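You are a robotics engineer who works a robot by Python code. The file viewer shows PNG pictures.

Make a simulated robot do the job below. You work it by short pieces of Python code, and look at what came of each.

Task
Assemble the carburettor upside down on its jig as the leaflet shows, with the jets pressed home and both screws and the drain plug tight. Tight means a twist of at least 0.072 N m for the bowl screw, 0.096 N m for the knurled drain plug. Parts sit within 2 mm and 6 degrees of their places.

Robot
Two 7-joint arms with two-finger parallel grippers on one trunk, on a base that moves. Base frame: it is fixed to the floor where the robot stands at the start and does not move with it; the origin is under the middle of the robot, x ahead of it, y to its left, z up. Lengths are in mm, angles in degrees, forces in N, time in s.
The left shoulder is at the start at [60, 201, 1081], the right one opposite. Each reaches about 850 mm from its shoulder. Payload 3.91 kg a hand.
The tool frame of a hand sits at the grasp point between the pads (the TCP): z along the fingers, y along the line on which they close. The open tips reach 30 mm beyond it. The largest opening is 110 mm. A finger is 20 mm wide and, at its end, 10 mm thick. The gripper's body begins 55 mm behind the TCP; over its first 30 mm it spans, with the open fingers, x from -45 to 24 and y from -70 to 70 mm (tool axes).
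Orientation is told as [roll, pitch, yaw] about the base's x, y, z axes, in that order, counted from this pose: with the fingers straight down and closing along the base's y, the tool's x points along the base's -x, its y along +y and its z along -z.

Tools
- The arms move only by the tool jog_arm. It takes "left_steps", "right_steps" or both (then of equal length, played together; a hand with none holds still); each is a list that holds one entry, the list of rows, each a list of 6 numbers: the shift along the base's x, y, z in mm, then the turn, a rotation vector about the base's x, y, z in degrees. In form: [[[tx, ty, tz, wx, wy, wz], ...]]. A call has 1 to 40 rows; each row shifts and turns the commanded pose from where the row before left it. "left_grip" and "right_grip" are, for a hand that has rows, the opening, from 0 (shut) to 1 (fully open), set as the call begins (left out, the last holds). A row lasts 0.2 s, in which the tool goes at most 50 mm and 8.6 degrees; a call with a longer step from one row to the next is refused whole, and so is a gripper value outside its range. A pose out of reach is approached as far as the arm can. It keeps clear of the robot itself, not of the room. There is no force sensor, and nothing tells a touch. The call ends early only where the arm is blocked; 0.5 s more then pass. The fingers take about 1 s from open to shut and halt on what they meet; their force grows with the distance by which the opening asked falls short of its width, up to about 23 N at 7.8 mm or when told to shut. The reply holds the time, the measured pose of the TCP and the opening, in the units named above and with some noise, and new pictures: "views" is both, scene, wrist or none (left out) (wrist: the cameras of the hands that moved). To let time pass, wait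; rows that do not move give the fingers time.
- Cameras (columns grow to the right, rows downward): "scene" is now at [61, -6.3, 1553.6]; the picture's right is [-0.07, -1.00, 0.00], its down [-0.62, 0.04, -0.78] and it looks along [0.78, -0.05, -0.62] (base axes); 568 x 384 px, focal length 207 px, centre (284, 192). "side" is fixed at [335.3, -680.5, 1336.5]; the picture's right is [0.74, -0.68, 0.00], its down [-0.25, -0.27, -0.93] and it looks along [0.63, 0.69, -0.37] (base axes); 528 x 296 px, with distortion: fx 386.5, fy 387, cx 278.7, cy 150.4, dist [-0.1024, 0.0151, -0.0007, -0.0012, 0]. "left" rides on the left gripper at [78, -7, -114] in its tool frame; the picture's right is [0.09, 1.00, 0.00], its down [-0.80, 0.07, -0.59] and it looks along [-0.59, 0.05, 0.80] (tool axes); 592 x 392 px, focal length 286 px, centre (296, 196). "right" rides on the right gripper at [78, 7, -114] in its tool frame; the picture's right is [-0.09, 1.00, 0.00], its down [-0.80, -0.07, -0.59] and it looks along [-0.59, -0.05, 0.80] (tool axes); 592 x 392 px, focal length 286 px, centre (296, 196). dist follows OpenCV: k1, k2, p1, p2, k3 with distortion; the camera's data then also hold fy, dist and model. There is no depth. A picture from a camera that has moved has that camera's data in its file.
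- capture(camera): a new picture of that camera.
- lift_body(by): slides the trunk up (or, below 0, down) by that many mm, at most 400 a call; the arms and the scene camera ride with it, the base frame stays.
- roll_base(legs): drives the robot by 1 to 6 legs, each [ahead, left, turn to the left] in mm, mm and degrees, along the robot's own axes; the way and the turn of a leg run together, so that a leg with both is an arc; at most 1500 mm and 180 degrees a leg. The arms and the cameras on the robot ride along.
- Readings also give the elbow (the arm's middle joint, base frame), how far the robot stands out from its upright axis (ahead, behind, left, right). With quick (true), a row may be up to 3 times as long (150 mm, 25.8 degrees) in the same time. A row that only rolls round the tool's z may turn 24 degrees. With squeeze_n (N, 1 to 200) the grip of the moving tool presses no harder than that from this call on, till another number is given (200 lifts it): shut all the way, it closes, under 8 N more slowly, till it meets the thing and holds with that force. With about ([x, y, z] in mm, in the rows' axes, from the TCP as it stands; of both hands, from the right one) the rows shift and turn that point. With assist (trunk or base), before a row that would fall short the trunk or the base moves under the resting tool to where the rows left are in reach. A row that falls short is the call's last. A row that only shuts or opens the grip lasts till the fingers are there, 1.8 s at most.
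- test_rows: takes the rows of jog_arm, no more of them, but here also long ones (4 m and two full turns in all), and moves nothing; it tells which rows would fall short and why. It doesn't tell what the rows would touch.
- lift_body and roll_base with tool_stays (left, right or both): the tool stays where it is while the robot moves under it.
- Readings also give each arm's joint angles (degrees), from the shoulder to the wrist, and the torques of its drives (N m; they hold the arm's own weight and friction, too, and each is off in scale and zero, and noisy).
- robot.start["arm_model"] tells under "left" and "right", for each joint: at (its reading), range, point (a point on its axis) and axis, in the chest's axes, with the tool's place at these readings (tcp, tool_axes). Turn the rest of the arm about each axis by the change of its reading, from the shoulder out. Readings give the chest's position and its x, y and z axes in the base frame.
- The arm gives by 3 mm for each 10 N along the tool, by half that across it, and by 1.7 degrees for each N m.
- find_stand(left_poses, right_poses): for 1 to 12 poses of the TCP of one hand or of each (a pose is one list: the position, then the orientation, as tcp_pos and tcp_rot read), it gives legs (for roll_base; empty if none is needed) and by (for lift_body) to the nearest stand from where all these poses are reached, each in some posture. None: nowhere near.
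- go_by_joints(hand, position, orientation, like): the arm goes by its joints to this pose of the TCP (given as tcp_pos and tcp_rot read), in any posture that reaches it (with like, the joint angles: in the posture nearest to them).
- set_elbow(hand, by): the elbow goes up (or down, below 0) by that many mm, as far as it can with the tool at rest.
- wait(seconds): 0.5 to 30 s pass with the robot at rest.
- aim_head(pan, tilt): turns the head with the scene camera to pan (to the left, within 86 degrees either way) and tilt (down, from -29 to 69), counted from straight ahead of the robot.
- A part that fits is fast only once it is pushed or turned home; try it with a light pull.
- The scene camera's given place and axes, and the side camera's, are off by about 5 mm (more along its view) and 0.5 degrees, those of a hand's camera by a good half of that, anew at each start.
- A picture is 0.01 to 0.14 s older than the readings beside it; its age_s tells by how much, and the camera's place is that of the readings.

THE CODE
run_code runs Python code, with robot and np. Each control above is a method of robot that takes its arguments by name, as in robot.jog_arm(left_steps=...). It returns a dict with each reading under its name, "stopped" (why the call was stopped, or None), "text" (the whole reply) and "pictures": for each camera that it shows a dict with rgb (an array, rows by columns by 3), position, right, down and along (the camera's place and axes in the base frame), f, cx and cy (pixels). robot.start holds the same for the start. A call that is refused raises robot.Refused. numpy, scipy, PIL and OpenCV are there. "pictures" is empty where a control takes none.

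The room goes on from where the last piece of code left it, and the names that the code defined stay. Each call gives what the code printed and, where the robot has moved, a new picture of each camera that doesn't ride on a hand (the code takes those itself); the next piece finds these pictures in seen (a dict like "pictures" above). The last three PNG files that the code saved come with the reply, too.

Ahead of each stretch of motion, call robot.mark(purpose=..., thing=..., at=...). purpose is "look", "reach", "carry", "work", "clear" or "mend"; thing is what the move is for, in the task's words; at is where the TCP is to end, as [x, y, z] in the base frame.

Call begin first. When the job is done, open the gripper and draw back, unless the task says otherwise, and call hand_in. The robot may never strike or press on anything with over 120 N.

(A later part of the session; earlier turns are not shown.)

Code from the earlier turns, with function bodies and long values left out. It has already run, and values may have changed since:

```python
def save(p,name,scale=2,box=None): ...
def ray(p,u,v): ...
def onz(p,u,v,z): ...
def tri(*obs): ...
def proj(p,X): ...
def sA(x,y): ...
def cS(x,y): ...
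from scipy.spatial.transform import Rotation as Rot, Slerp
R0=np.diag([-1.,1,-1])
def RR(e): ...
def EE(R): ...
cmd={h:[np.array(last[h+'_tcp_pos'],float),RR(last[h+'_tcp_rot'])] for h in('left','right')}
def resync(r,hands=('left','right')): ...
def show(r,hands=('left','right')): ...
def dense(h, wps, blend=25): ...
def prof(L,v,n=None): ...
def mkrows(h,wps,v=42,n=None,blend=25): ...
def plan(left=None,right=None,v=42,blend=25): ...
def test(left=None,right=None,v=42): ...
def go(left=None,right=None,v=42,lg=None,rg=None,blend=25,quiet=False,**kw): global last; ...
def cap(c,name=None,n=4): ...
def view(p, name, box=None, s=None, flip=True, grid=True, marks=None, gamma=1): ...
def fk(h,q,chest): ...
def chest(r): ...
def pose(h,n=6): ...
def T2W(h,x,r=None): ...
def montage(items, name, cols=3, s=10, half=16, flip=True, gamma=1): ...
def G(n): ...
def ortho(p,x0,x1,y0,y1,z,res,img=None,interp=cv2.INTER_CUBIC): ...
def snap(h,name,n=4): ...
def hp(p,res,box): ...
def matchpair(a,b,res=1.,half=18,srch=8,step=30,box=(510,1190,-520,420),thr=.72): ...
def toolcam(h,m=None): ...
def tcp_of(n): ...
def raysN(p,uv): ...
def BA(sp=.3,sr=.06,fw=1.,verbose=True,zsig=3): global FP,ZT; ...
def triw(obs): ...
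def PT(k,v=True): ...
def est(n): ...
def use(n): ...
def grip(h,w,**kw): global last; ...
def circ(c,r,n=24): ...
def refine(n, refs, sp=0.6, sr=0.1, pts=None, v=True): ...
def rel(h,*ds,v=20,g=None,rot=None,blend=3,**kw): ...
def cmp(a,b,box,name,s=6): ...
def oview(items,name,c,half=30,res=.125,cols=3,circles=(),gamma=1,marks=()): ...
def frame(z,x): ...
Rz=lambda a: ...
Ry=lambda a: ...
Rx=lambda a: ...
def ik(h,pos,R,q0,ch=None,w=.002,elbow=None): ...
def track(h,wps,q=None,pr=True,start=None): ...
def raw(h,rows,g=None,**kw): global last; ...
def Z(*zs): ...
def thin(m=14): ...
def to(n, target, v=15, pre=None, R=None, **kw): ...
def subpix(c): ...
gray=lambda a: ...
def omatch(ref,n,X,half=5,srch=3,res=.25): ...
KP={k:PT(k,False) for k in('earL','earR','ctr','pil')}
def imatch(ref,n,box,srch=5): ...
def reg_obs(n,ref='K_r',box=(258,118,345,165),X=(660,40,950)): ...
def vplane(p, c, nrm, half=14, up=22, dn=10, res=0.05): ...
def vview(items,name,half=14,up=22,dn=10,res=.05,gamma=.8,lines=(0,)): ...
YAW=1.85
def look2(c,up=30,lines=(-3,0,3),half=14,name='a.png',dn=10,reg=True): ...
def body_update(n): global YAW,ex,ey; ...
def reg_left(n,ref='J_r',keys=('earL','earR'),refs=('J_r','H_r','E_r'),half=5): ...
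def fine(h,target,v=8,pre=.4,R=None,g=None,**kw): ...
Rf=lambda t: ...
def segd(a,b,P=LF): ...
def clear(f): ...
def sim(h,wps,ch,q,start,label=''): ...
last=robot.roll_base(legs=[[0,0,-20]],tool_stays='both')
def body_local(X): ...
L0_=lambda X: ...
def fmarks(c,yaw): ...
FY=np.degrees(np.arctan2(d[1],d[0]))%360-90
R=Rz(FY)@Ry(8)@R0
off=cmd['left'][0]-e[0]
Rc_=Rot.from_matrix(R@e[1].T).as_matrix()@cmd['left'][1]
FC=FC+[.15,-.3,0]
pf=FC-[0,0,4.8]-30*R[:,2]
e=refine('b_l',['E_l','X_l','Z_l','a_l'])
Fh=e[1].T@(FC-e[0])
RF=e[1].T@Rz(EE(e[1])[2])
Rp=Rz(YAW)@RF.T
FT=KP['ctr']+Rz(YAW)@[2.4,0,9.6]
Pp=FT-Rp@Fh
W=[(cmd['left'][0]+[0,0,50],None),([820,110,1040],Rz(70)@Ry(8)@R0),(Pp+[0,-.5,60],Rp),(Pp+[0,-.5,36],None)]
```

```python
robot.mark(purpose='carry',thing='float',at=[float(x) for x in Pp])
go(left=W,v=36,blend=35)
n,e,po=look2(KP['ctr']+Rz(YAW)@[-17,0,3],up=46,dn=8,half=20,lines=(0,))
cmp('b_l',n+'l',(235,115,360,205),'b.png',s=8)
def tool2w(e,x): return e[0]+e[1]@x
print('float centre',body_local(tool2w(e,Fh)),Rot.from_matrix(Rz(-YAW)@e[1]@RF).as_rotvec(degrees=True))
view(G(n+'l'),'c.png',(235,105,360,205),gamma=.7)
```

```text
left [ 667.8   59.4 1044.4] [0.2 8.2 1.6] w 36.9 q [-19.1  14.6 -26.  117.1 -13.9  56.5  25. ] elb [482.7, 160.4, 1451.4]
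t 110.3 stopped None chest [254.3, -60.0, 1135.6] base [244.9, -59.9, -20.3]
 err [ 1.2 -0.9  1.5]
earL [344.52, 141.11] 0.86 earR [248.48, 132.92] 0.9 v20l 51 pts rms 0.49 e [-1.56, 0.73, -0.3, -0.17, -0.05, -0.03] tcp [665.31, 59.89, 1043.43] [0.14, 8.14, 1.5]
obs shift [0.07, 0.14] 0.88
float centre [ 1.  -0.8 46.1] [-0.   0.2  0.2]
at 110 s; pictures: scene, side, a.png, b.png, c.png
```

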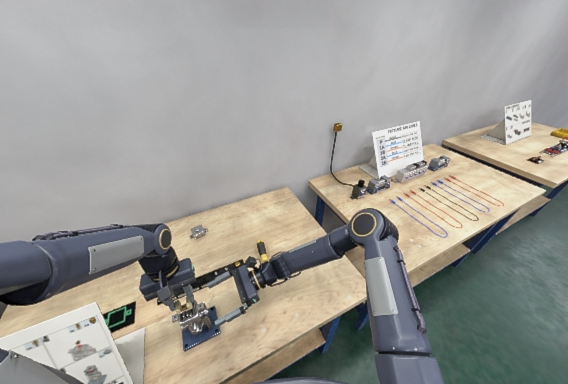

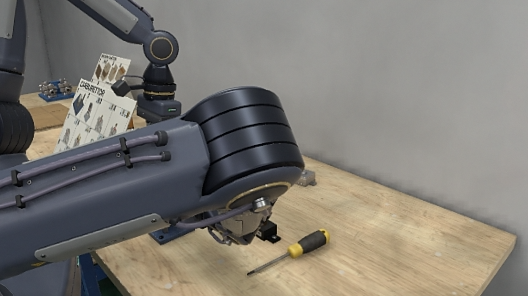

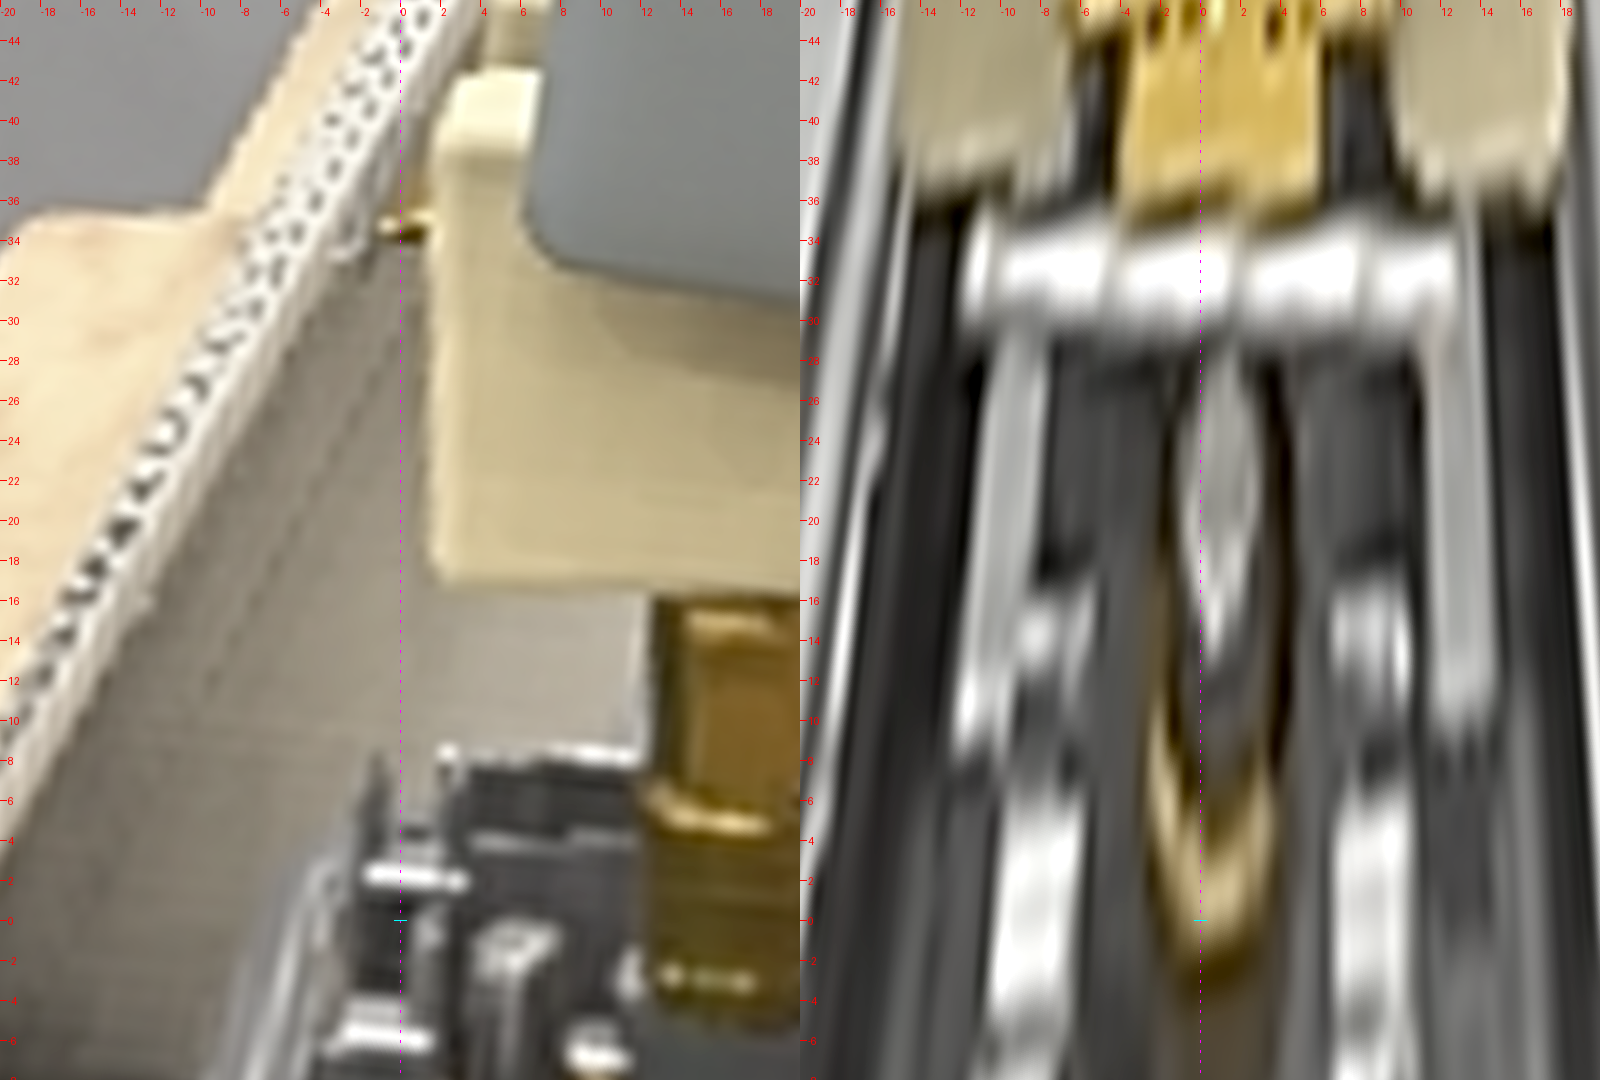

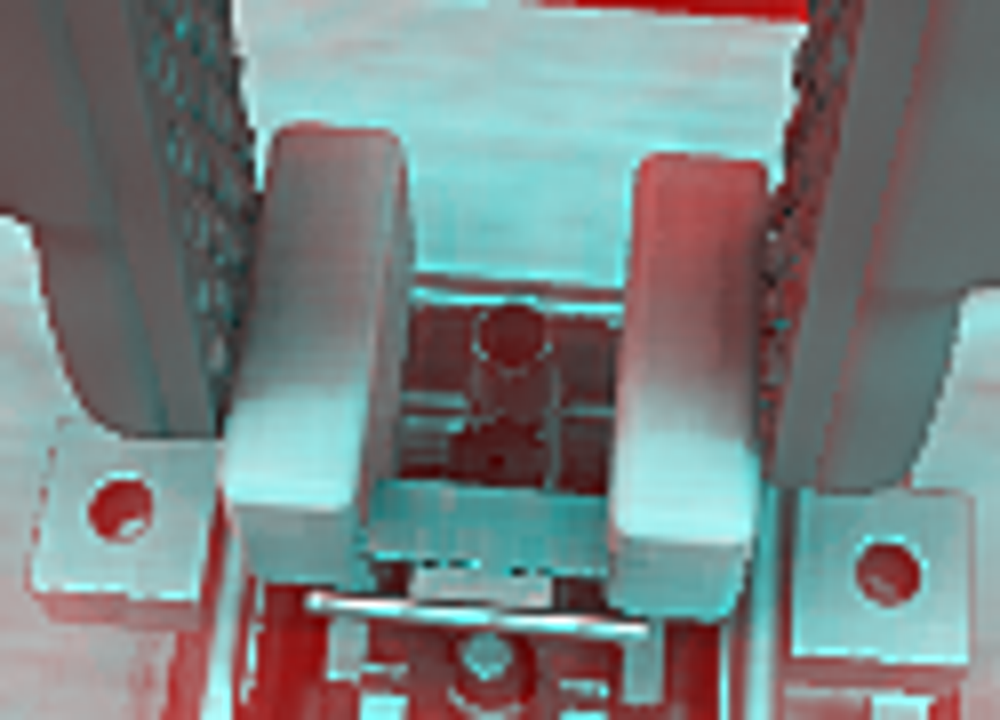

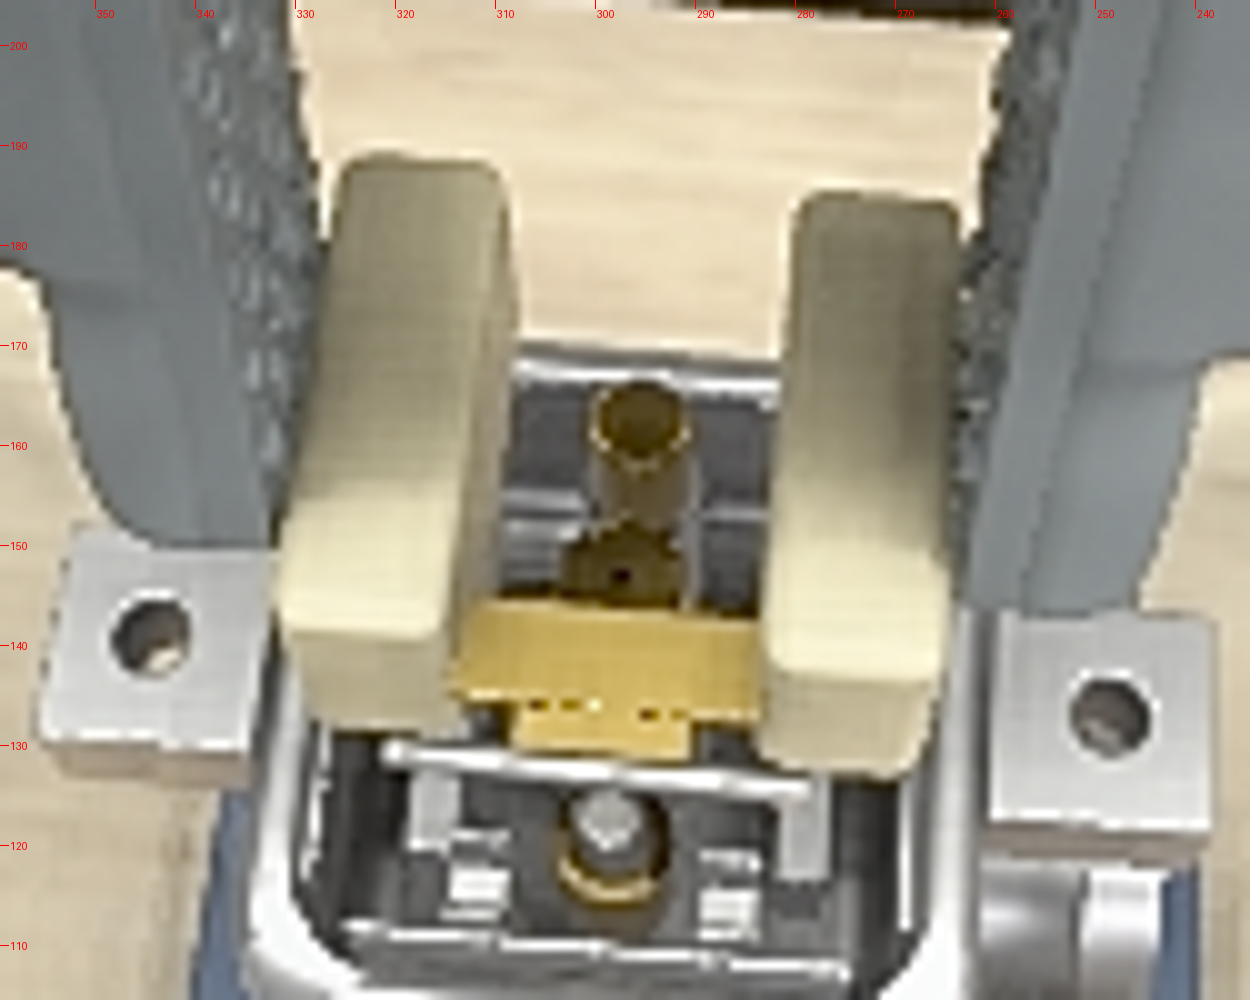

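```python
rel('left',[1.0,0.7,-6],[0,0,-14.5],v=6)
n,e,po=look2(KP['ctr']+Rz(YAW)@[-17,0,3],up=30,dn=8,half=20,lines=(0,))
print('float centre',body_local(tool2w(e,Fh)),Rot.from_matrix(Rz(-YAW)@e[1]@RF).as_rotvec(degrees=True))
```

```text
left [ 669.    59.5 1022.3] [0.1 8.2 1.6] w 36.9 q [-17.3  17.5 -26.1 118.1 -13.3  52.1  23.7] elb [494.7, 153.1, 1450.2]
t 111.7 stopped None chest [254.3, -60.1, 1135.6] base [244.9, -59.9, -20.3]
 err [ 1.4 -1.5 -0.1]
earL [348.87, 148.46] 0.75 earR [242.75, 139.46] 0.8 v21l 50 pts rms 0.53 e [-1.41, 0.37, 0.43, -0.08, -0.04, -0.01] tcp [666.87, 60.9, 1022.41] [0.1, 8.09, 1.54]
obs shift [0.09, 0.17] 0.88
float centre [ 2.6  0.1 25.1] [-0.   0.1  0.3]
at 112 s; pictures: scene, side, a.png
```

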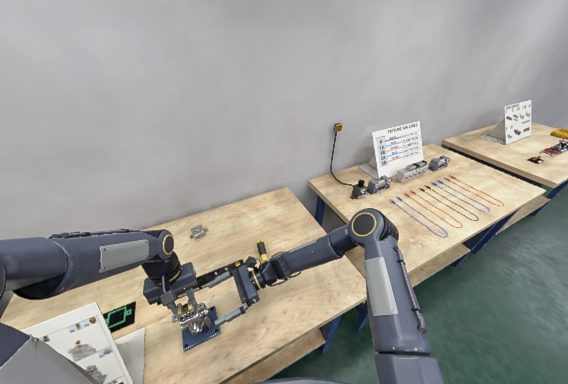

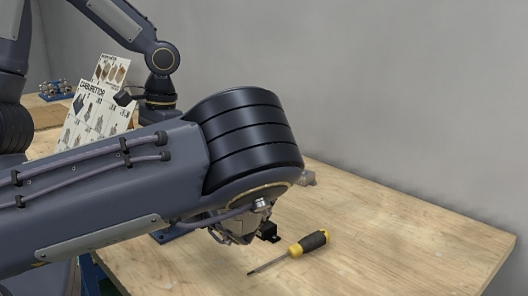

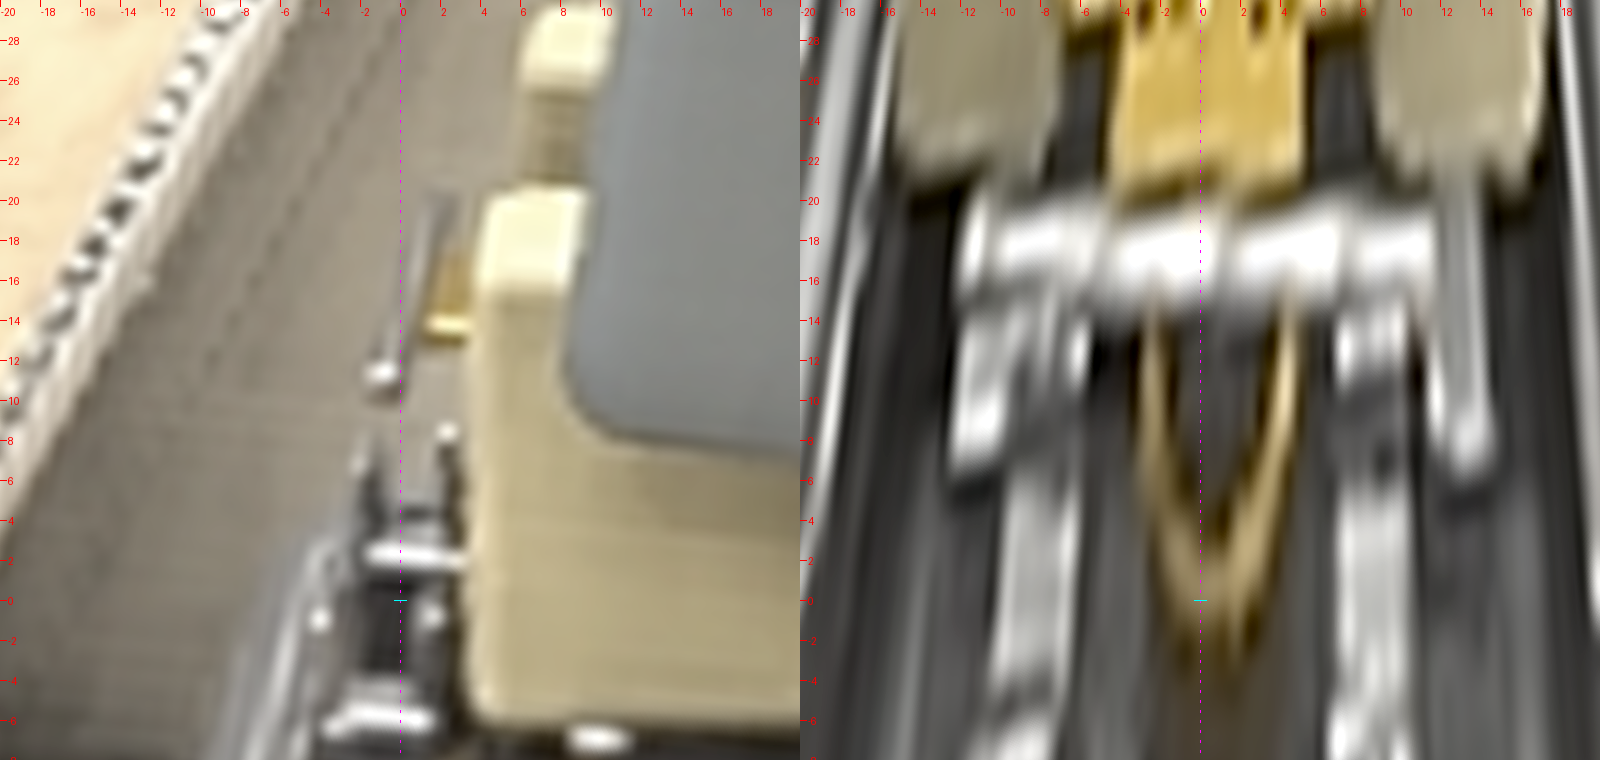

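```python
rel('left',[-0.4,0,-4],[0,0,-9.5],v=4)
n,e,po=look2(KP['ctr']+Rz(YAW)@[-17,0,3],up=20,dn=10,half=20,lines=(0,))
print('float centre',body_local(tool2w(e,Fh)),Rot.from_matrix(Rz(-YAW)@e[1]@RF).as_rotvec(degrees=True));cmp('v20l',n+'l',(235,115,360,205),'b.png',s=8)
```

```text
left [ 668.9   60.8 1009.2] [0.2 8.2 1.7] w 36.9 q [-17.6  19.9 -27.8 119.  -12.   48.9  22.4] elb [505.7, 145.0, 1449.5]
t 112.9 stopped None chest [252.8, -59.5, 1136.9] base [244.9, -59.9, -20.3]
 err [ 1.7 -0.2  0.3]
earL [353.29, 155.93] 0.75 earR [240.13, 146.8] 0.79 v22l 61 pts rms 0.8 e [-0.1, 0.6, -0.65, -0.11, -0.14, -0.05] tcp [666.63, 60.46, 1009.26] [0.15, 8.15, 1.57]
obs shift [-0.07, -0.08] 0.88
float centre [ 2.4 -0.3 12. ] [0.  0.2 0.3]
at 113 s; pictures: scene, side, a.png, b.png
```

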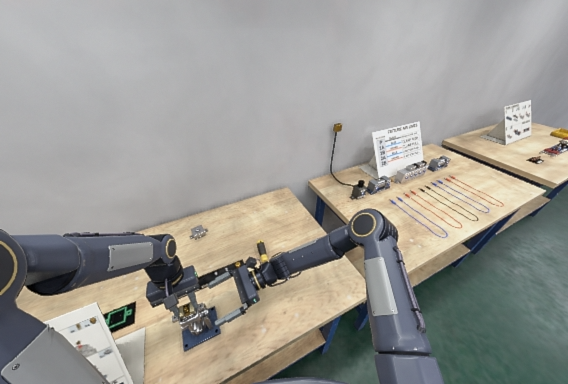

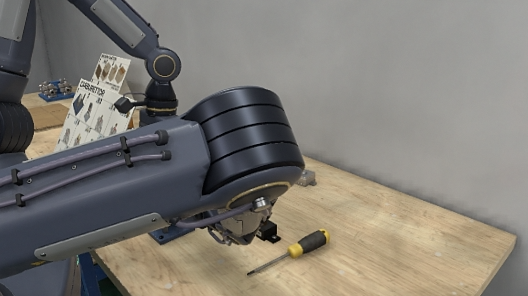

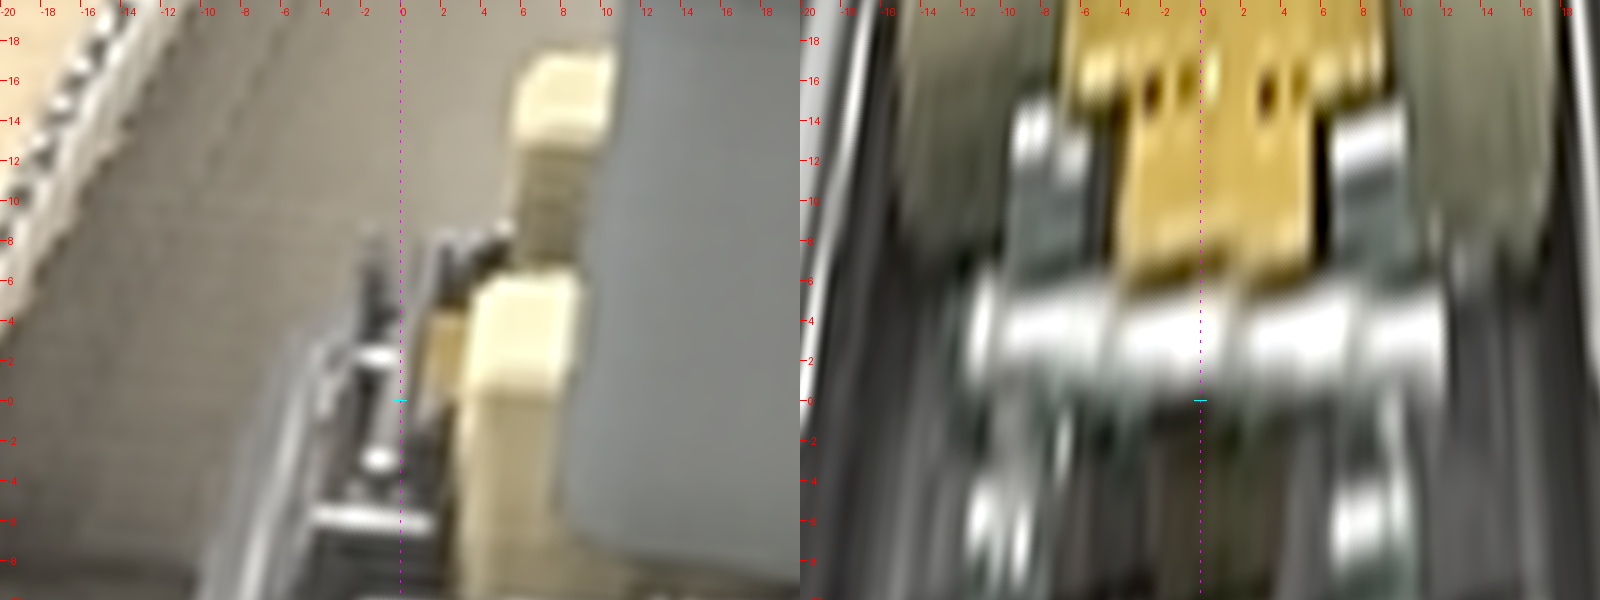

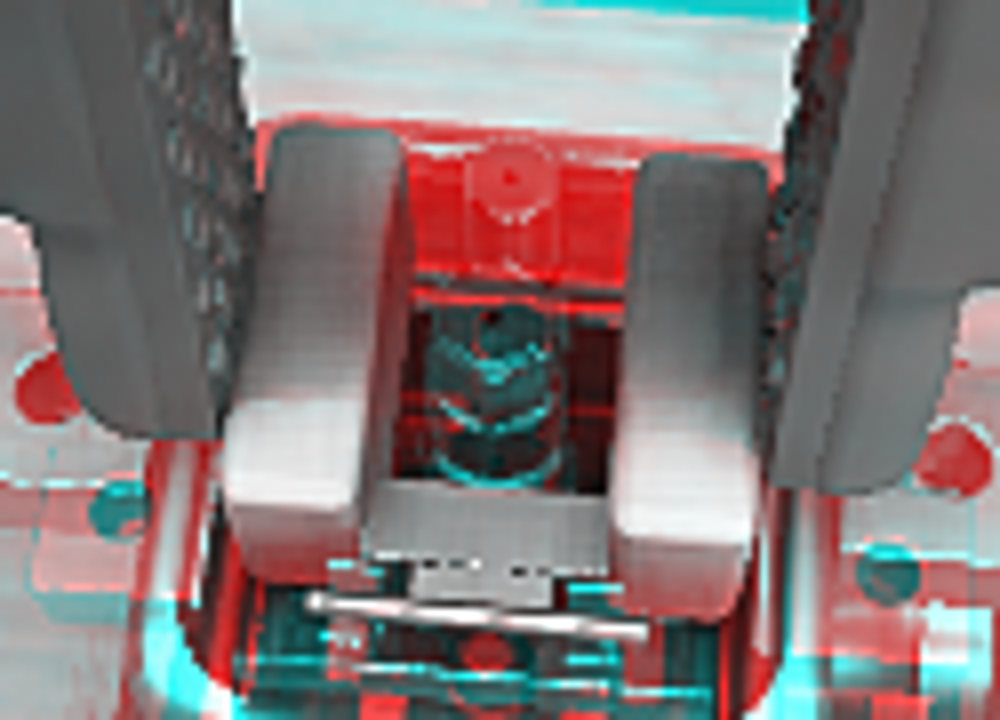

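```python
rel('left',[0,0.2,-4.6],v=2)
n,e,po=look2(KP['ctr']+Rz(YAW)@[-17,0,3],up=20,dn=10,half=20,lines=(0,))
print('float centre',body_local(tool2w(e,Fh)),Rot.from_matrix(Rz(-YAW)@e[1]@RF).as_rotvec(degrees=True));cmp('v20l',n+'l',(235,115,360,205),'b.png',s=8);print(last['left_joint torques'])
```

```text
left [ 668.2   60.  1008. ] [0.1 8.3 1.7] w 36.9 q [-17.2  20.2 -27.6 118.9 -11.7  48.5  22. ] elb [508.3, 141.3, 1445.6]
t 113.8 stopped None chest [253.0, -59.8, 1136.4] base [244.9, -59.9, -20.3]
 err [ 1.  -1.2  3.7]
earL [354.88, 157.19] 0.77 earR [240.73, 147.77] 0.79 v23l 58 pts rms 0.75 e [-1.54, 0.03, -0.78, -0.04, -0.01, 0.04] tcp [666.52, 59.97, 1007.71] [-0.08, 8.14, 1.5]
obs shift [0.55, 0.25] 0.8
float centre [ 2.2 -0.9 10.4] [-0.2  0.2  0.3]
[-2.52, -3.6, 0.43, -4.32, -0.1, -0.4, 0.18]
at 114 s; pictures: scene, side, a.png, b.png
```

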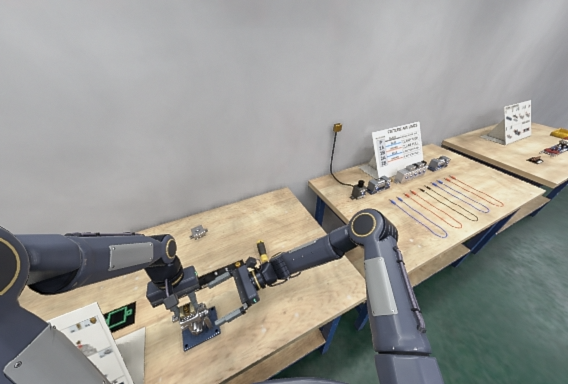

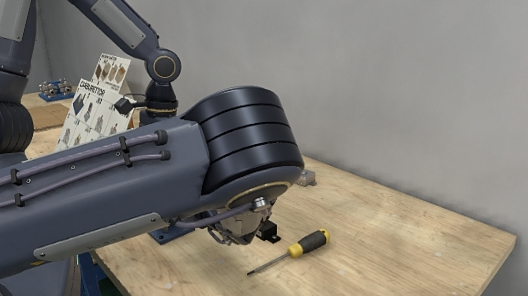

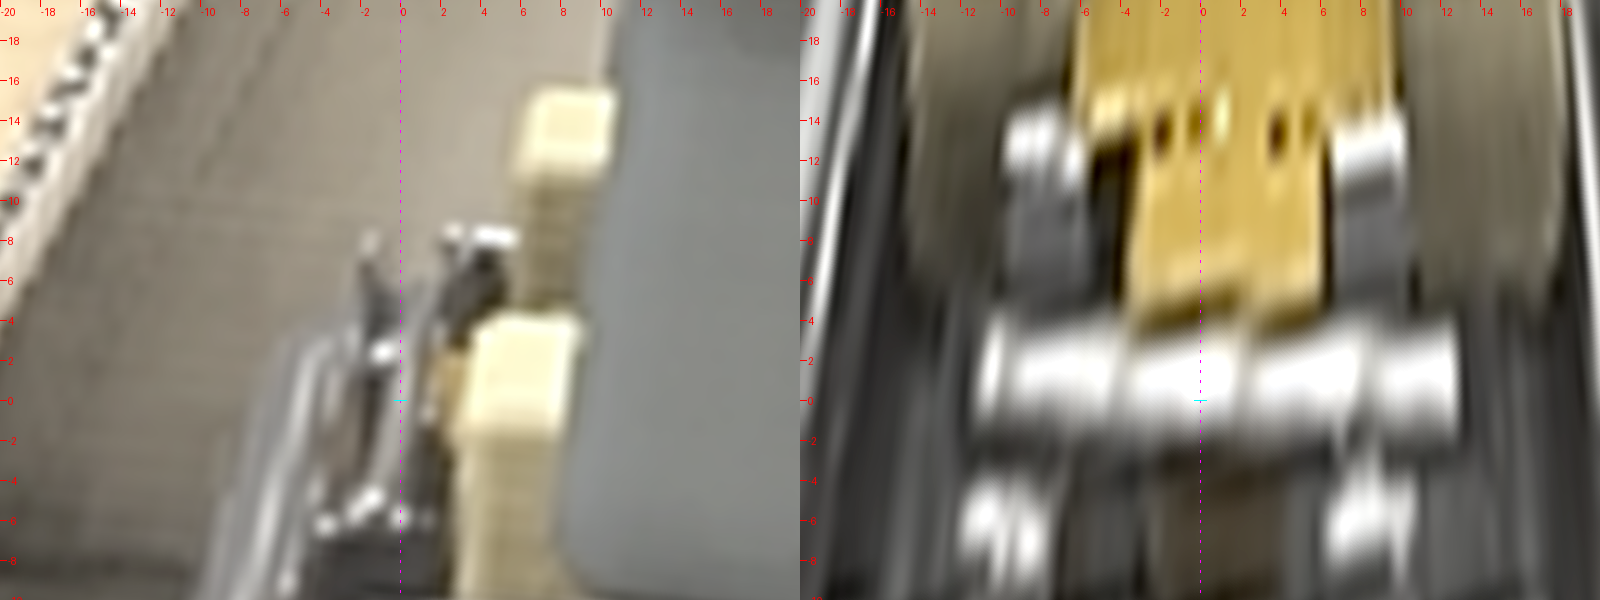

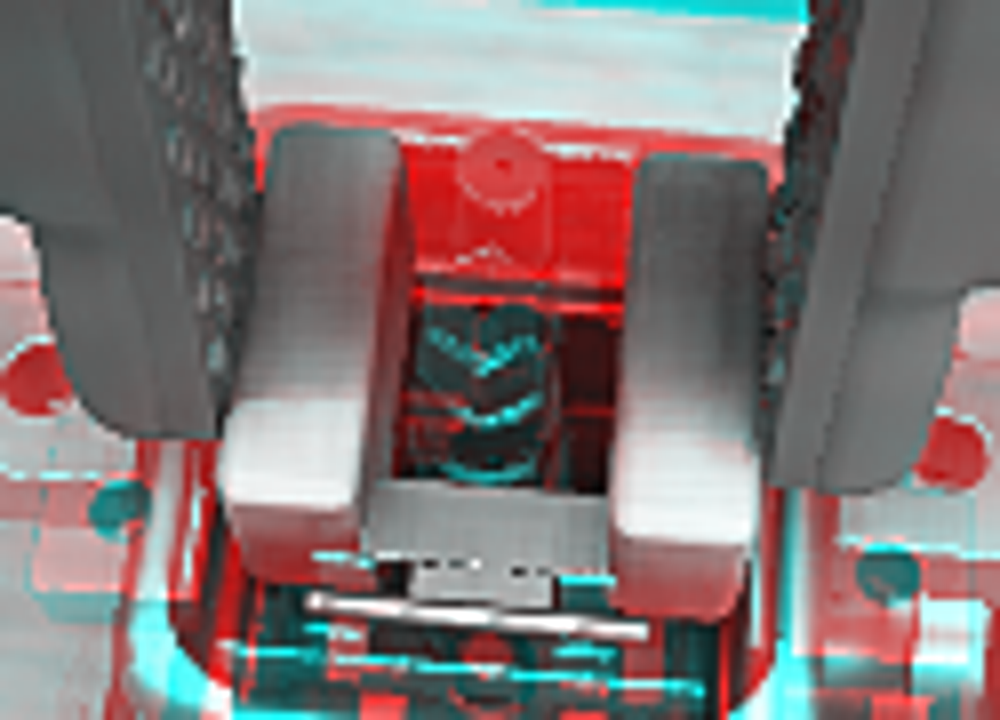

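```python
rel('left',[0.1,0.7,3.1],v=1.6)
n,e,po=look2(KP['ctr']+Rz(YAW)@[-17,0,3],up=20,dn=10,half=20,lines=(0,))
print('float centre',body_local(tool2w(e,Fh)),Rot.from_matrix(Rz(-YAW)@e[1]@RF).as_rotvec(degrees=True));print(last['left_joint torques'])
```

```text
left [ 668.1   60.1 1008. ] [0.  8.2 1.7] w 36.9 q [-17.3  20.  -27.7 119.1 -11.8  48.5  22.1] elb [505.8, 143.7, 1445.8]
t 114.7 stopped None chest [253.4, -59.9, 1136.1] base [244.9, -59.9, -20.3]
 err [ 0.8 -1.8  0.6]
earL [354.87, 157.18] 0.78 earR [240.69, 147.74] 0.79 v24l 56 pts rms 0.72 e [-1.45, -0.01, -0.68, -0.04, 0.01, 0.05] tcp [666.47, 60.0, 1007.78] [-0.11, 8.07, 1.52]
obs shift [0.07, 0.03] 0.89
float centre [ 2.2 -0.9 10.5] [-0.2  0.1  0.3]
[-2.31, -4.09, 0.32, -3.53, -0.11, 0.19, 0.11]
at 115 s; pictures: scene, side, a.png
```

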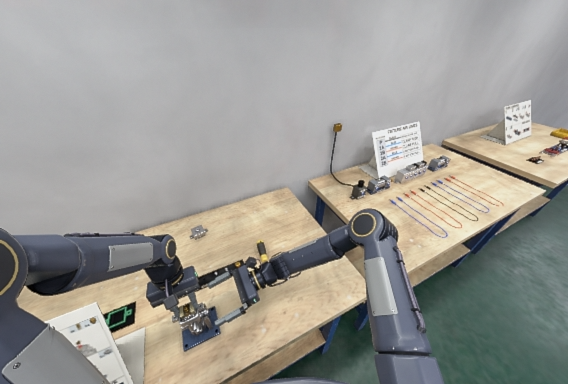

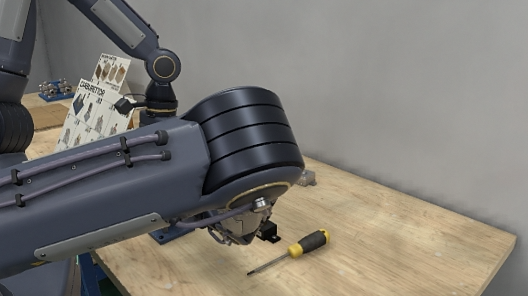

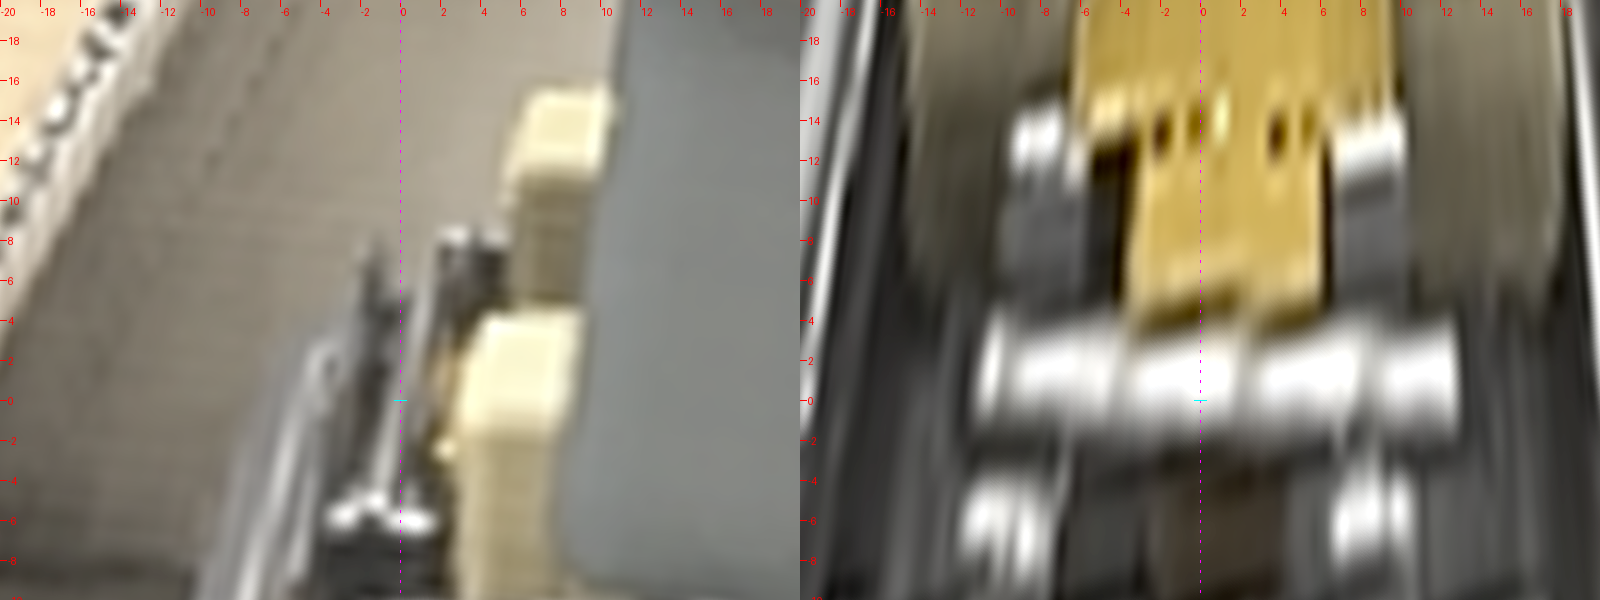

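```python
robot.mark(purpose='clear',thing='float',at=[668,61,1045])
raw('left',Z(0,0,0,0,0,7,16,14),g=60,squeeze_n=200)
n,e,po=look2(KP['ctr'],up=24,half=24,name='b.png');refL=n+'l';refR=n+'r'
oview([(n+'l',982.6),(n+'l',975.8)],'a.png',KP['ctr'],half=30,res=.08,marks=fmarks(FT,YAW));view(po,'c.png',(255,45,345,125),flip=False)
```

```text
left [ 668.3   59.1 1044.7] [0.5 8.  1.5] w 59.7 q [-20.2  14.9 -27.7 117.  -13.7  56.1  24.1] elb [483.3, 160.1, 1451.2]
t 117.8 stopped None chest [253.5, -59.7, 1136.2] base [244.9, -59.9, -20.3]
earL [342.64, 137.41] 0.85 earR [246.28, 129.72] 0.86 v25l 53 pts rms 0.55 e [-0.86, 0.81, -0.58, -0.14, -0.05, -0.07] tcp [667.13, 61.42, 1044.3] [0.23, 7.91, 1.25]
obs shift [0.07, 0.15] 0.9
at 118 s; pictures: scene, side, b.png, a.png, c.png
```

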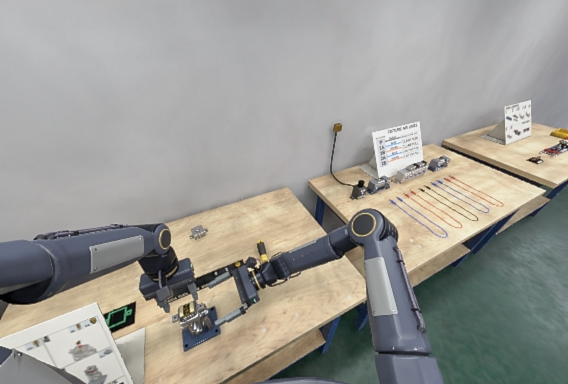

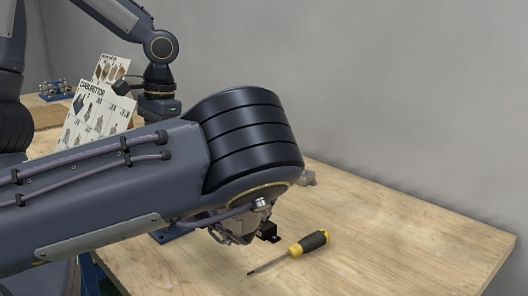

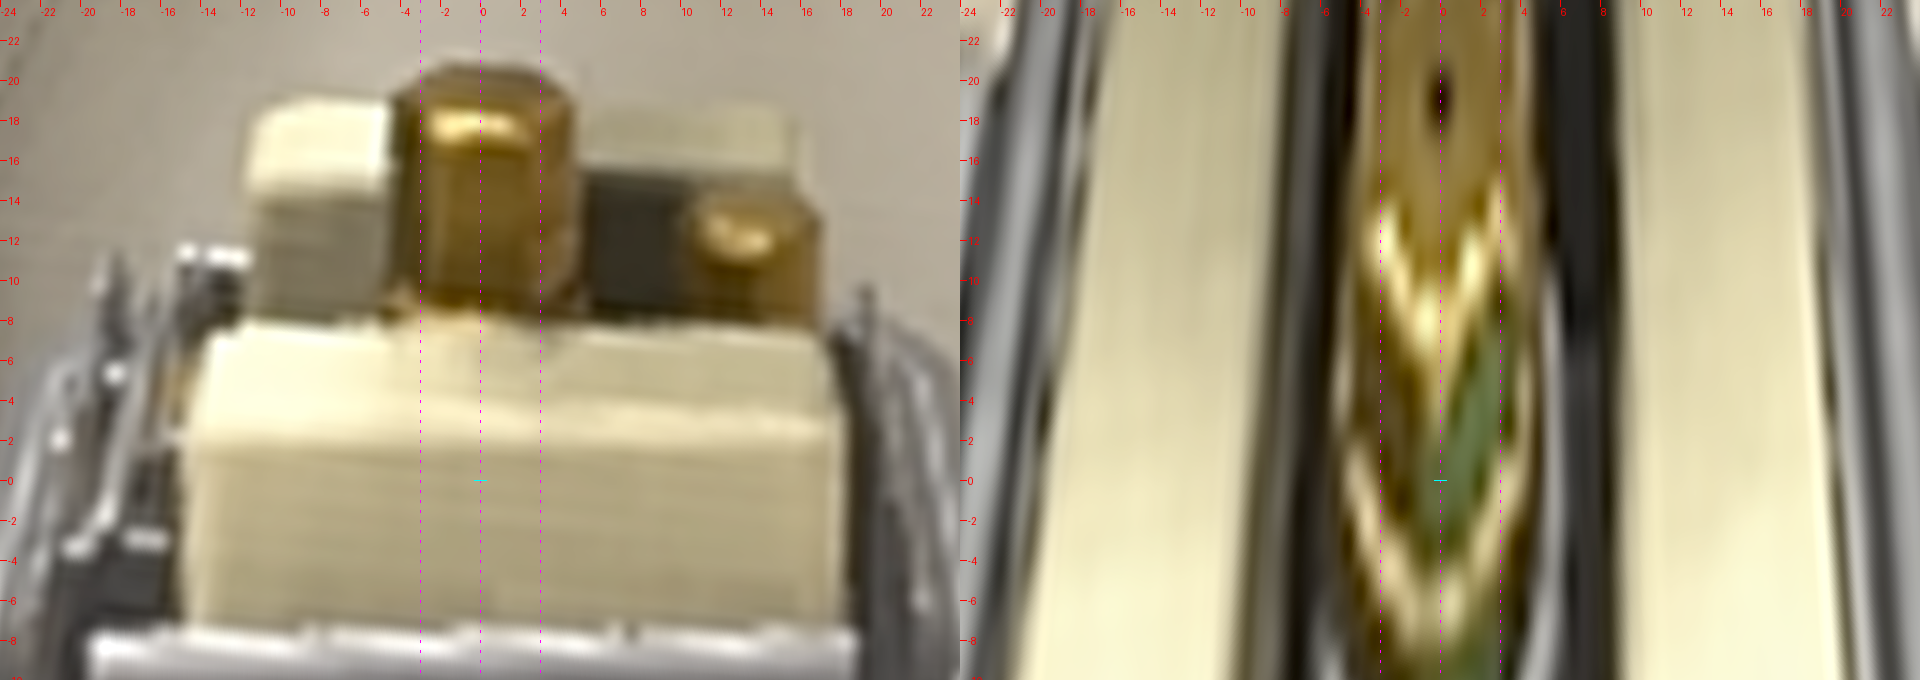

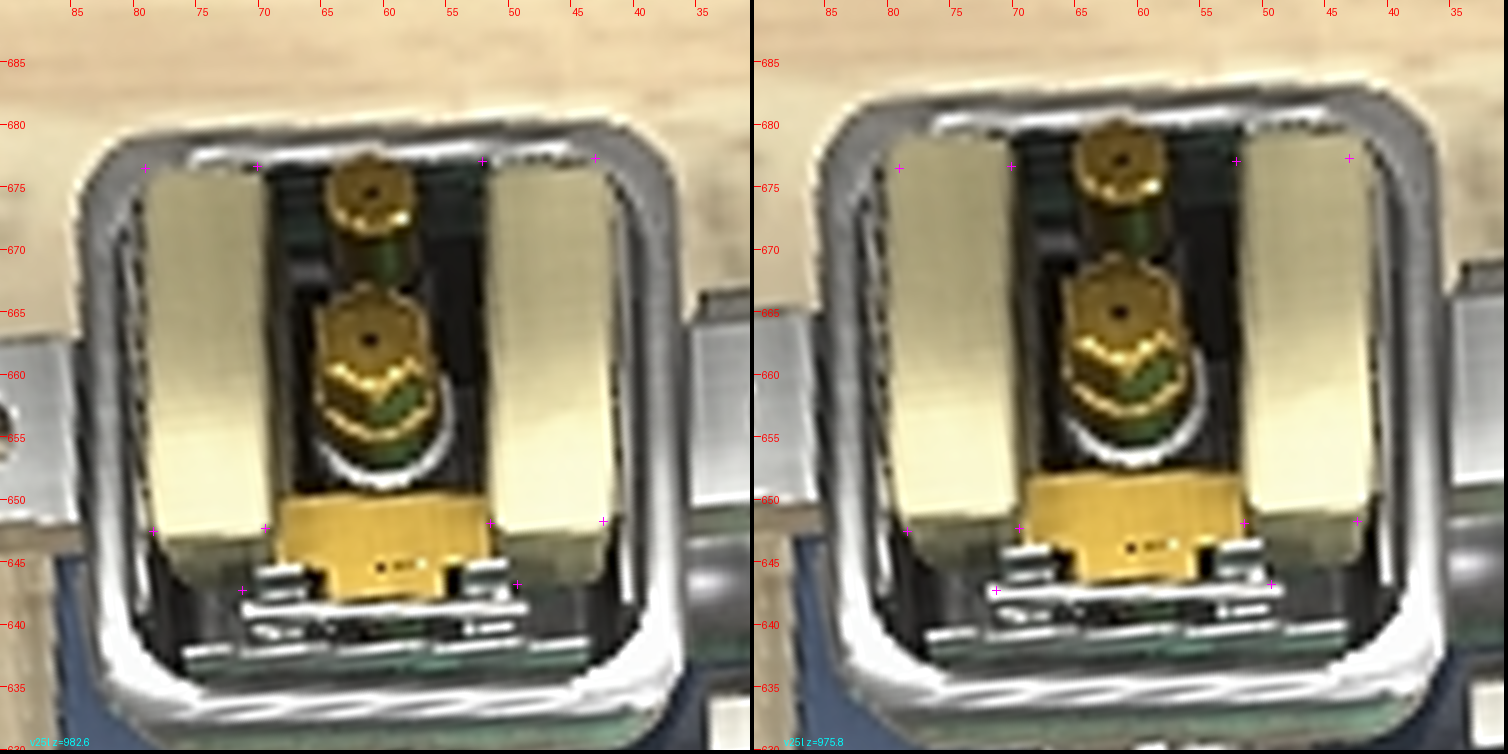

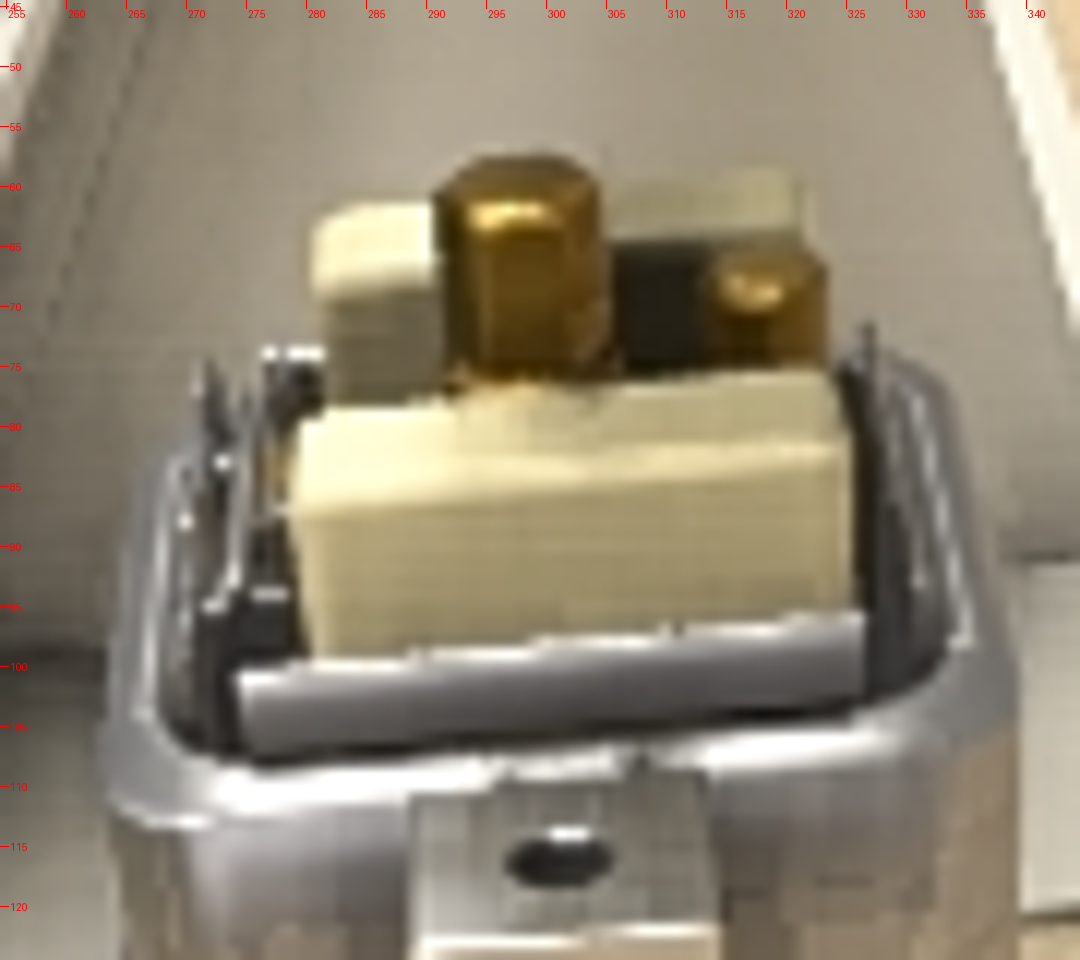

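```python
body_update(refL)
oview([('E_l',852.5),('A_l',852.5),('0right',852.5)],'a.png',[805,303],half=48,res=.16,cols=3,gamma=.5)
GC=np.array([805,303.2,852.5]);GY=2.0
R=Rz(GY)@Ry(15)@R0;pg=GC-[0,0,4.5]-30*R[:,2];print(pg)
W=[([760,85,1050],None),([825,200,1020],R),(pg+[5,-5,90],None),(pg+[0,0,28],None)]
test(left=W);q,s=sim('left',W,chest(last),last['left_joint angles'],cmd['left']);sim('left',[(pg,R)],chest(last),q,s)
```

```text
ears [[659.32, 95.03, 970.15], [660.9, 25.81, 970.13]] yaw 1.31
[812.8 303.5 877. ]
every row is in reach
 q [ 26.6  48.5 -26.2  71.7  -0.6  63.  -19.9] err 0.0 elb [ 653.4  203.5 1307.6] {'up': 137, 'elb': 142, 'fore': 70, 'wr': 80, 'cam': 22, 'body': 73} q7rng -20.0 24.0
 q [ 28.   51.7 -25.6  71.    0.1  60.3 -20. ] err 0.0 elb [ 662.9  205.7 1290. ] {'up': 121, 'elb': 123, 'fore': 57, 'wr': 76, 'cam': 18, 'body': 86} q7rng -20.0 -20.0
at 118 s; pictures: scene, side, a.png
```

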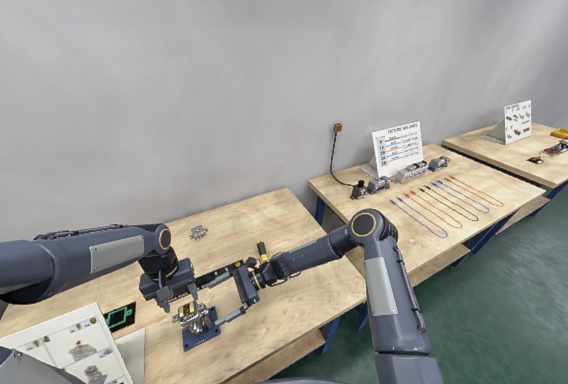

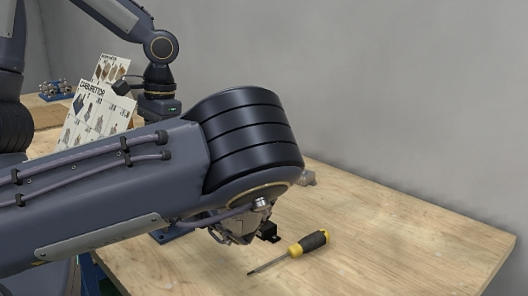

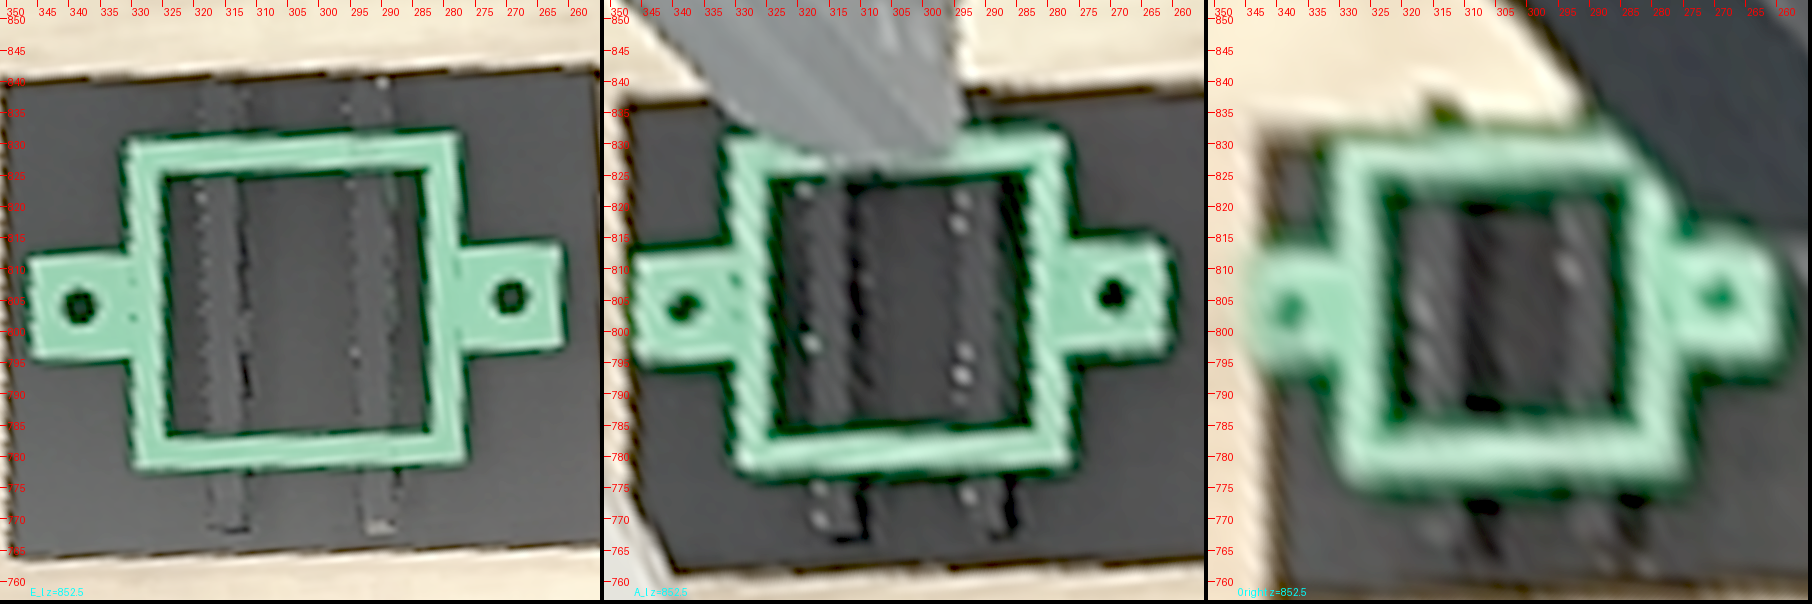

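```python
GC=np.array([804.8,303.15,852.4]);GY=1.3
R=Rz(GY)@Ry(17)@R0;pg=GC-[0,0,4.5]-30*R[:,2]
W=[([760,85,1050],None),([830,200,1020],R),(pg+[8,-5,90],None),(pg+[0,0,22],None)]
robot.mark(purpose='reach',thing='gasket',at=[float(x) for x in pg])
go(left=W,v=34,blend=35,lg=102);print(clear(fk('left',last['left_joint angles'],chest(last))))
snap('left','c_l');e=refine('c_l',['E_l','A_l','K_l','X_l'])
oview([('c_l',852.4),('E_l',852.4)],'a.png',GC,half=55,res=.125,gamma=.6,marks=[GC+Rz(GY)@[0,y,0] for y in(-34.5,34.5)])
po=reg_obs('Y_r');snap('right','c_r');view(G('c_r'),'b.png',(340,0,470,120),flip=False)
```

```text
left [813.  302.3 897.7] [ 0.2 17.   1.3] w 101.8 q [ 26.9  50.1 -25.8  70.1  -1.3  64.7 -19.6] elb [655.8, 202.9, 1302.2]
t 121.7 stopped None chest [254.3, -58.4, 1136.2] base [244.9, -59.9, -20.3]
 err [-0.6 -1.  -0.9]
{'up': np.float64(128.82114244756897), 'elb': np.float64(132.31525780827968), 'fore': np.float64(68.77652548458676), 'wr': np.float64(82.1503744687351), 'cam': np.float64(26.701395261224924), 'body': np.float64(91.64329402826313)}
c_l 5 pts rms 0.65 e [-0.84, -0.07, -0.11, -0.09, 0.01, -0.06] tcp [812.51, 302.52, 897.44] [-0.01, 16.9, 1.13]
obs shift [-0.14, 0.3] 0.87
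at 122 s; pictures: scene, side, a.png, b.png
```

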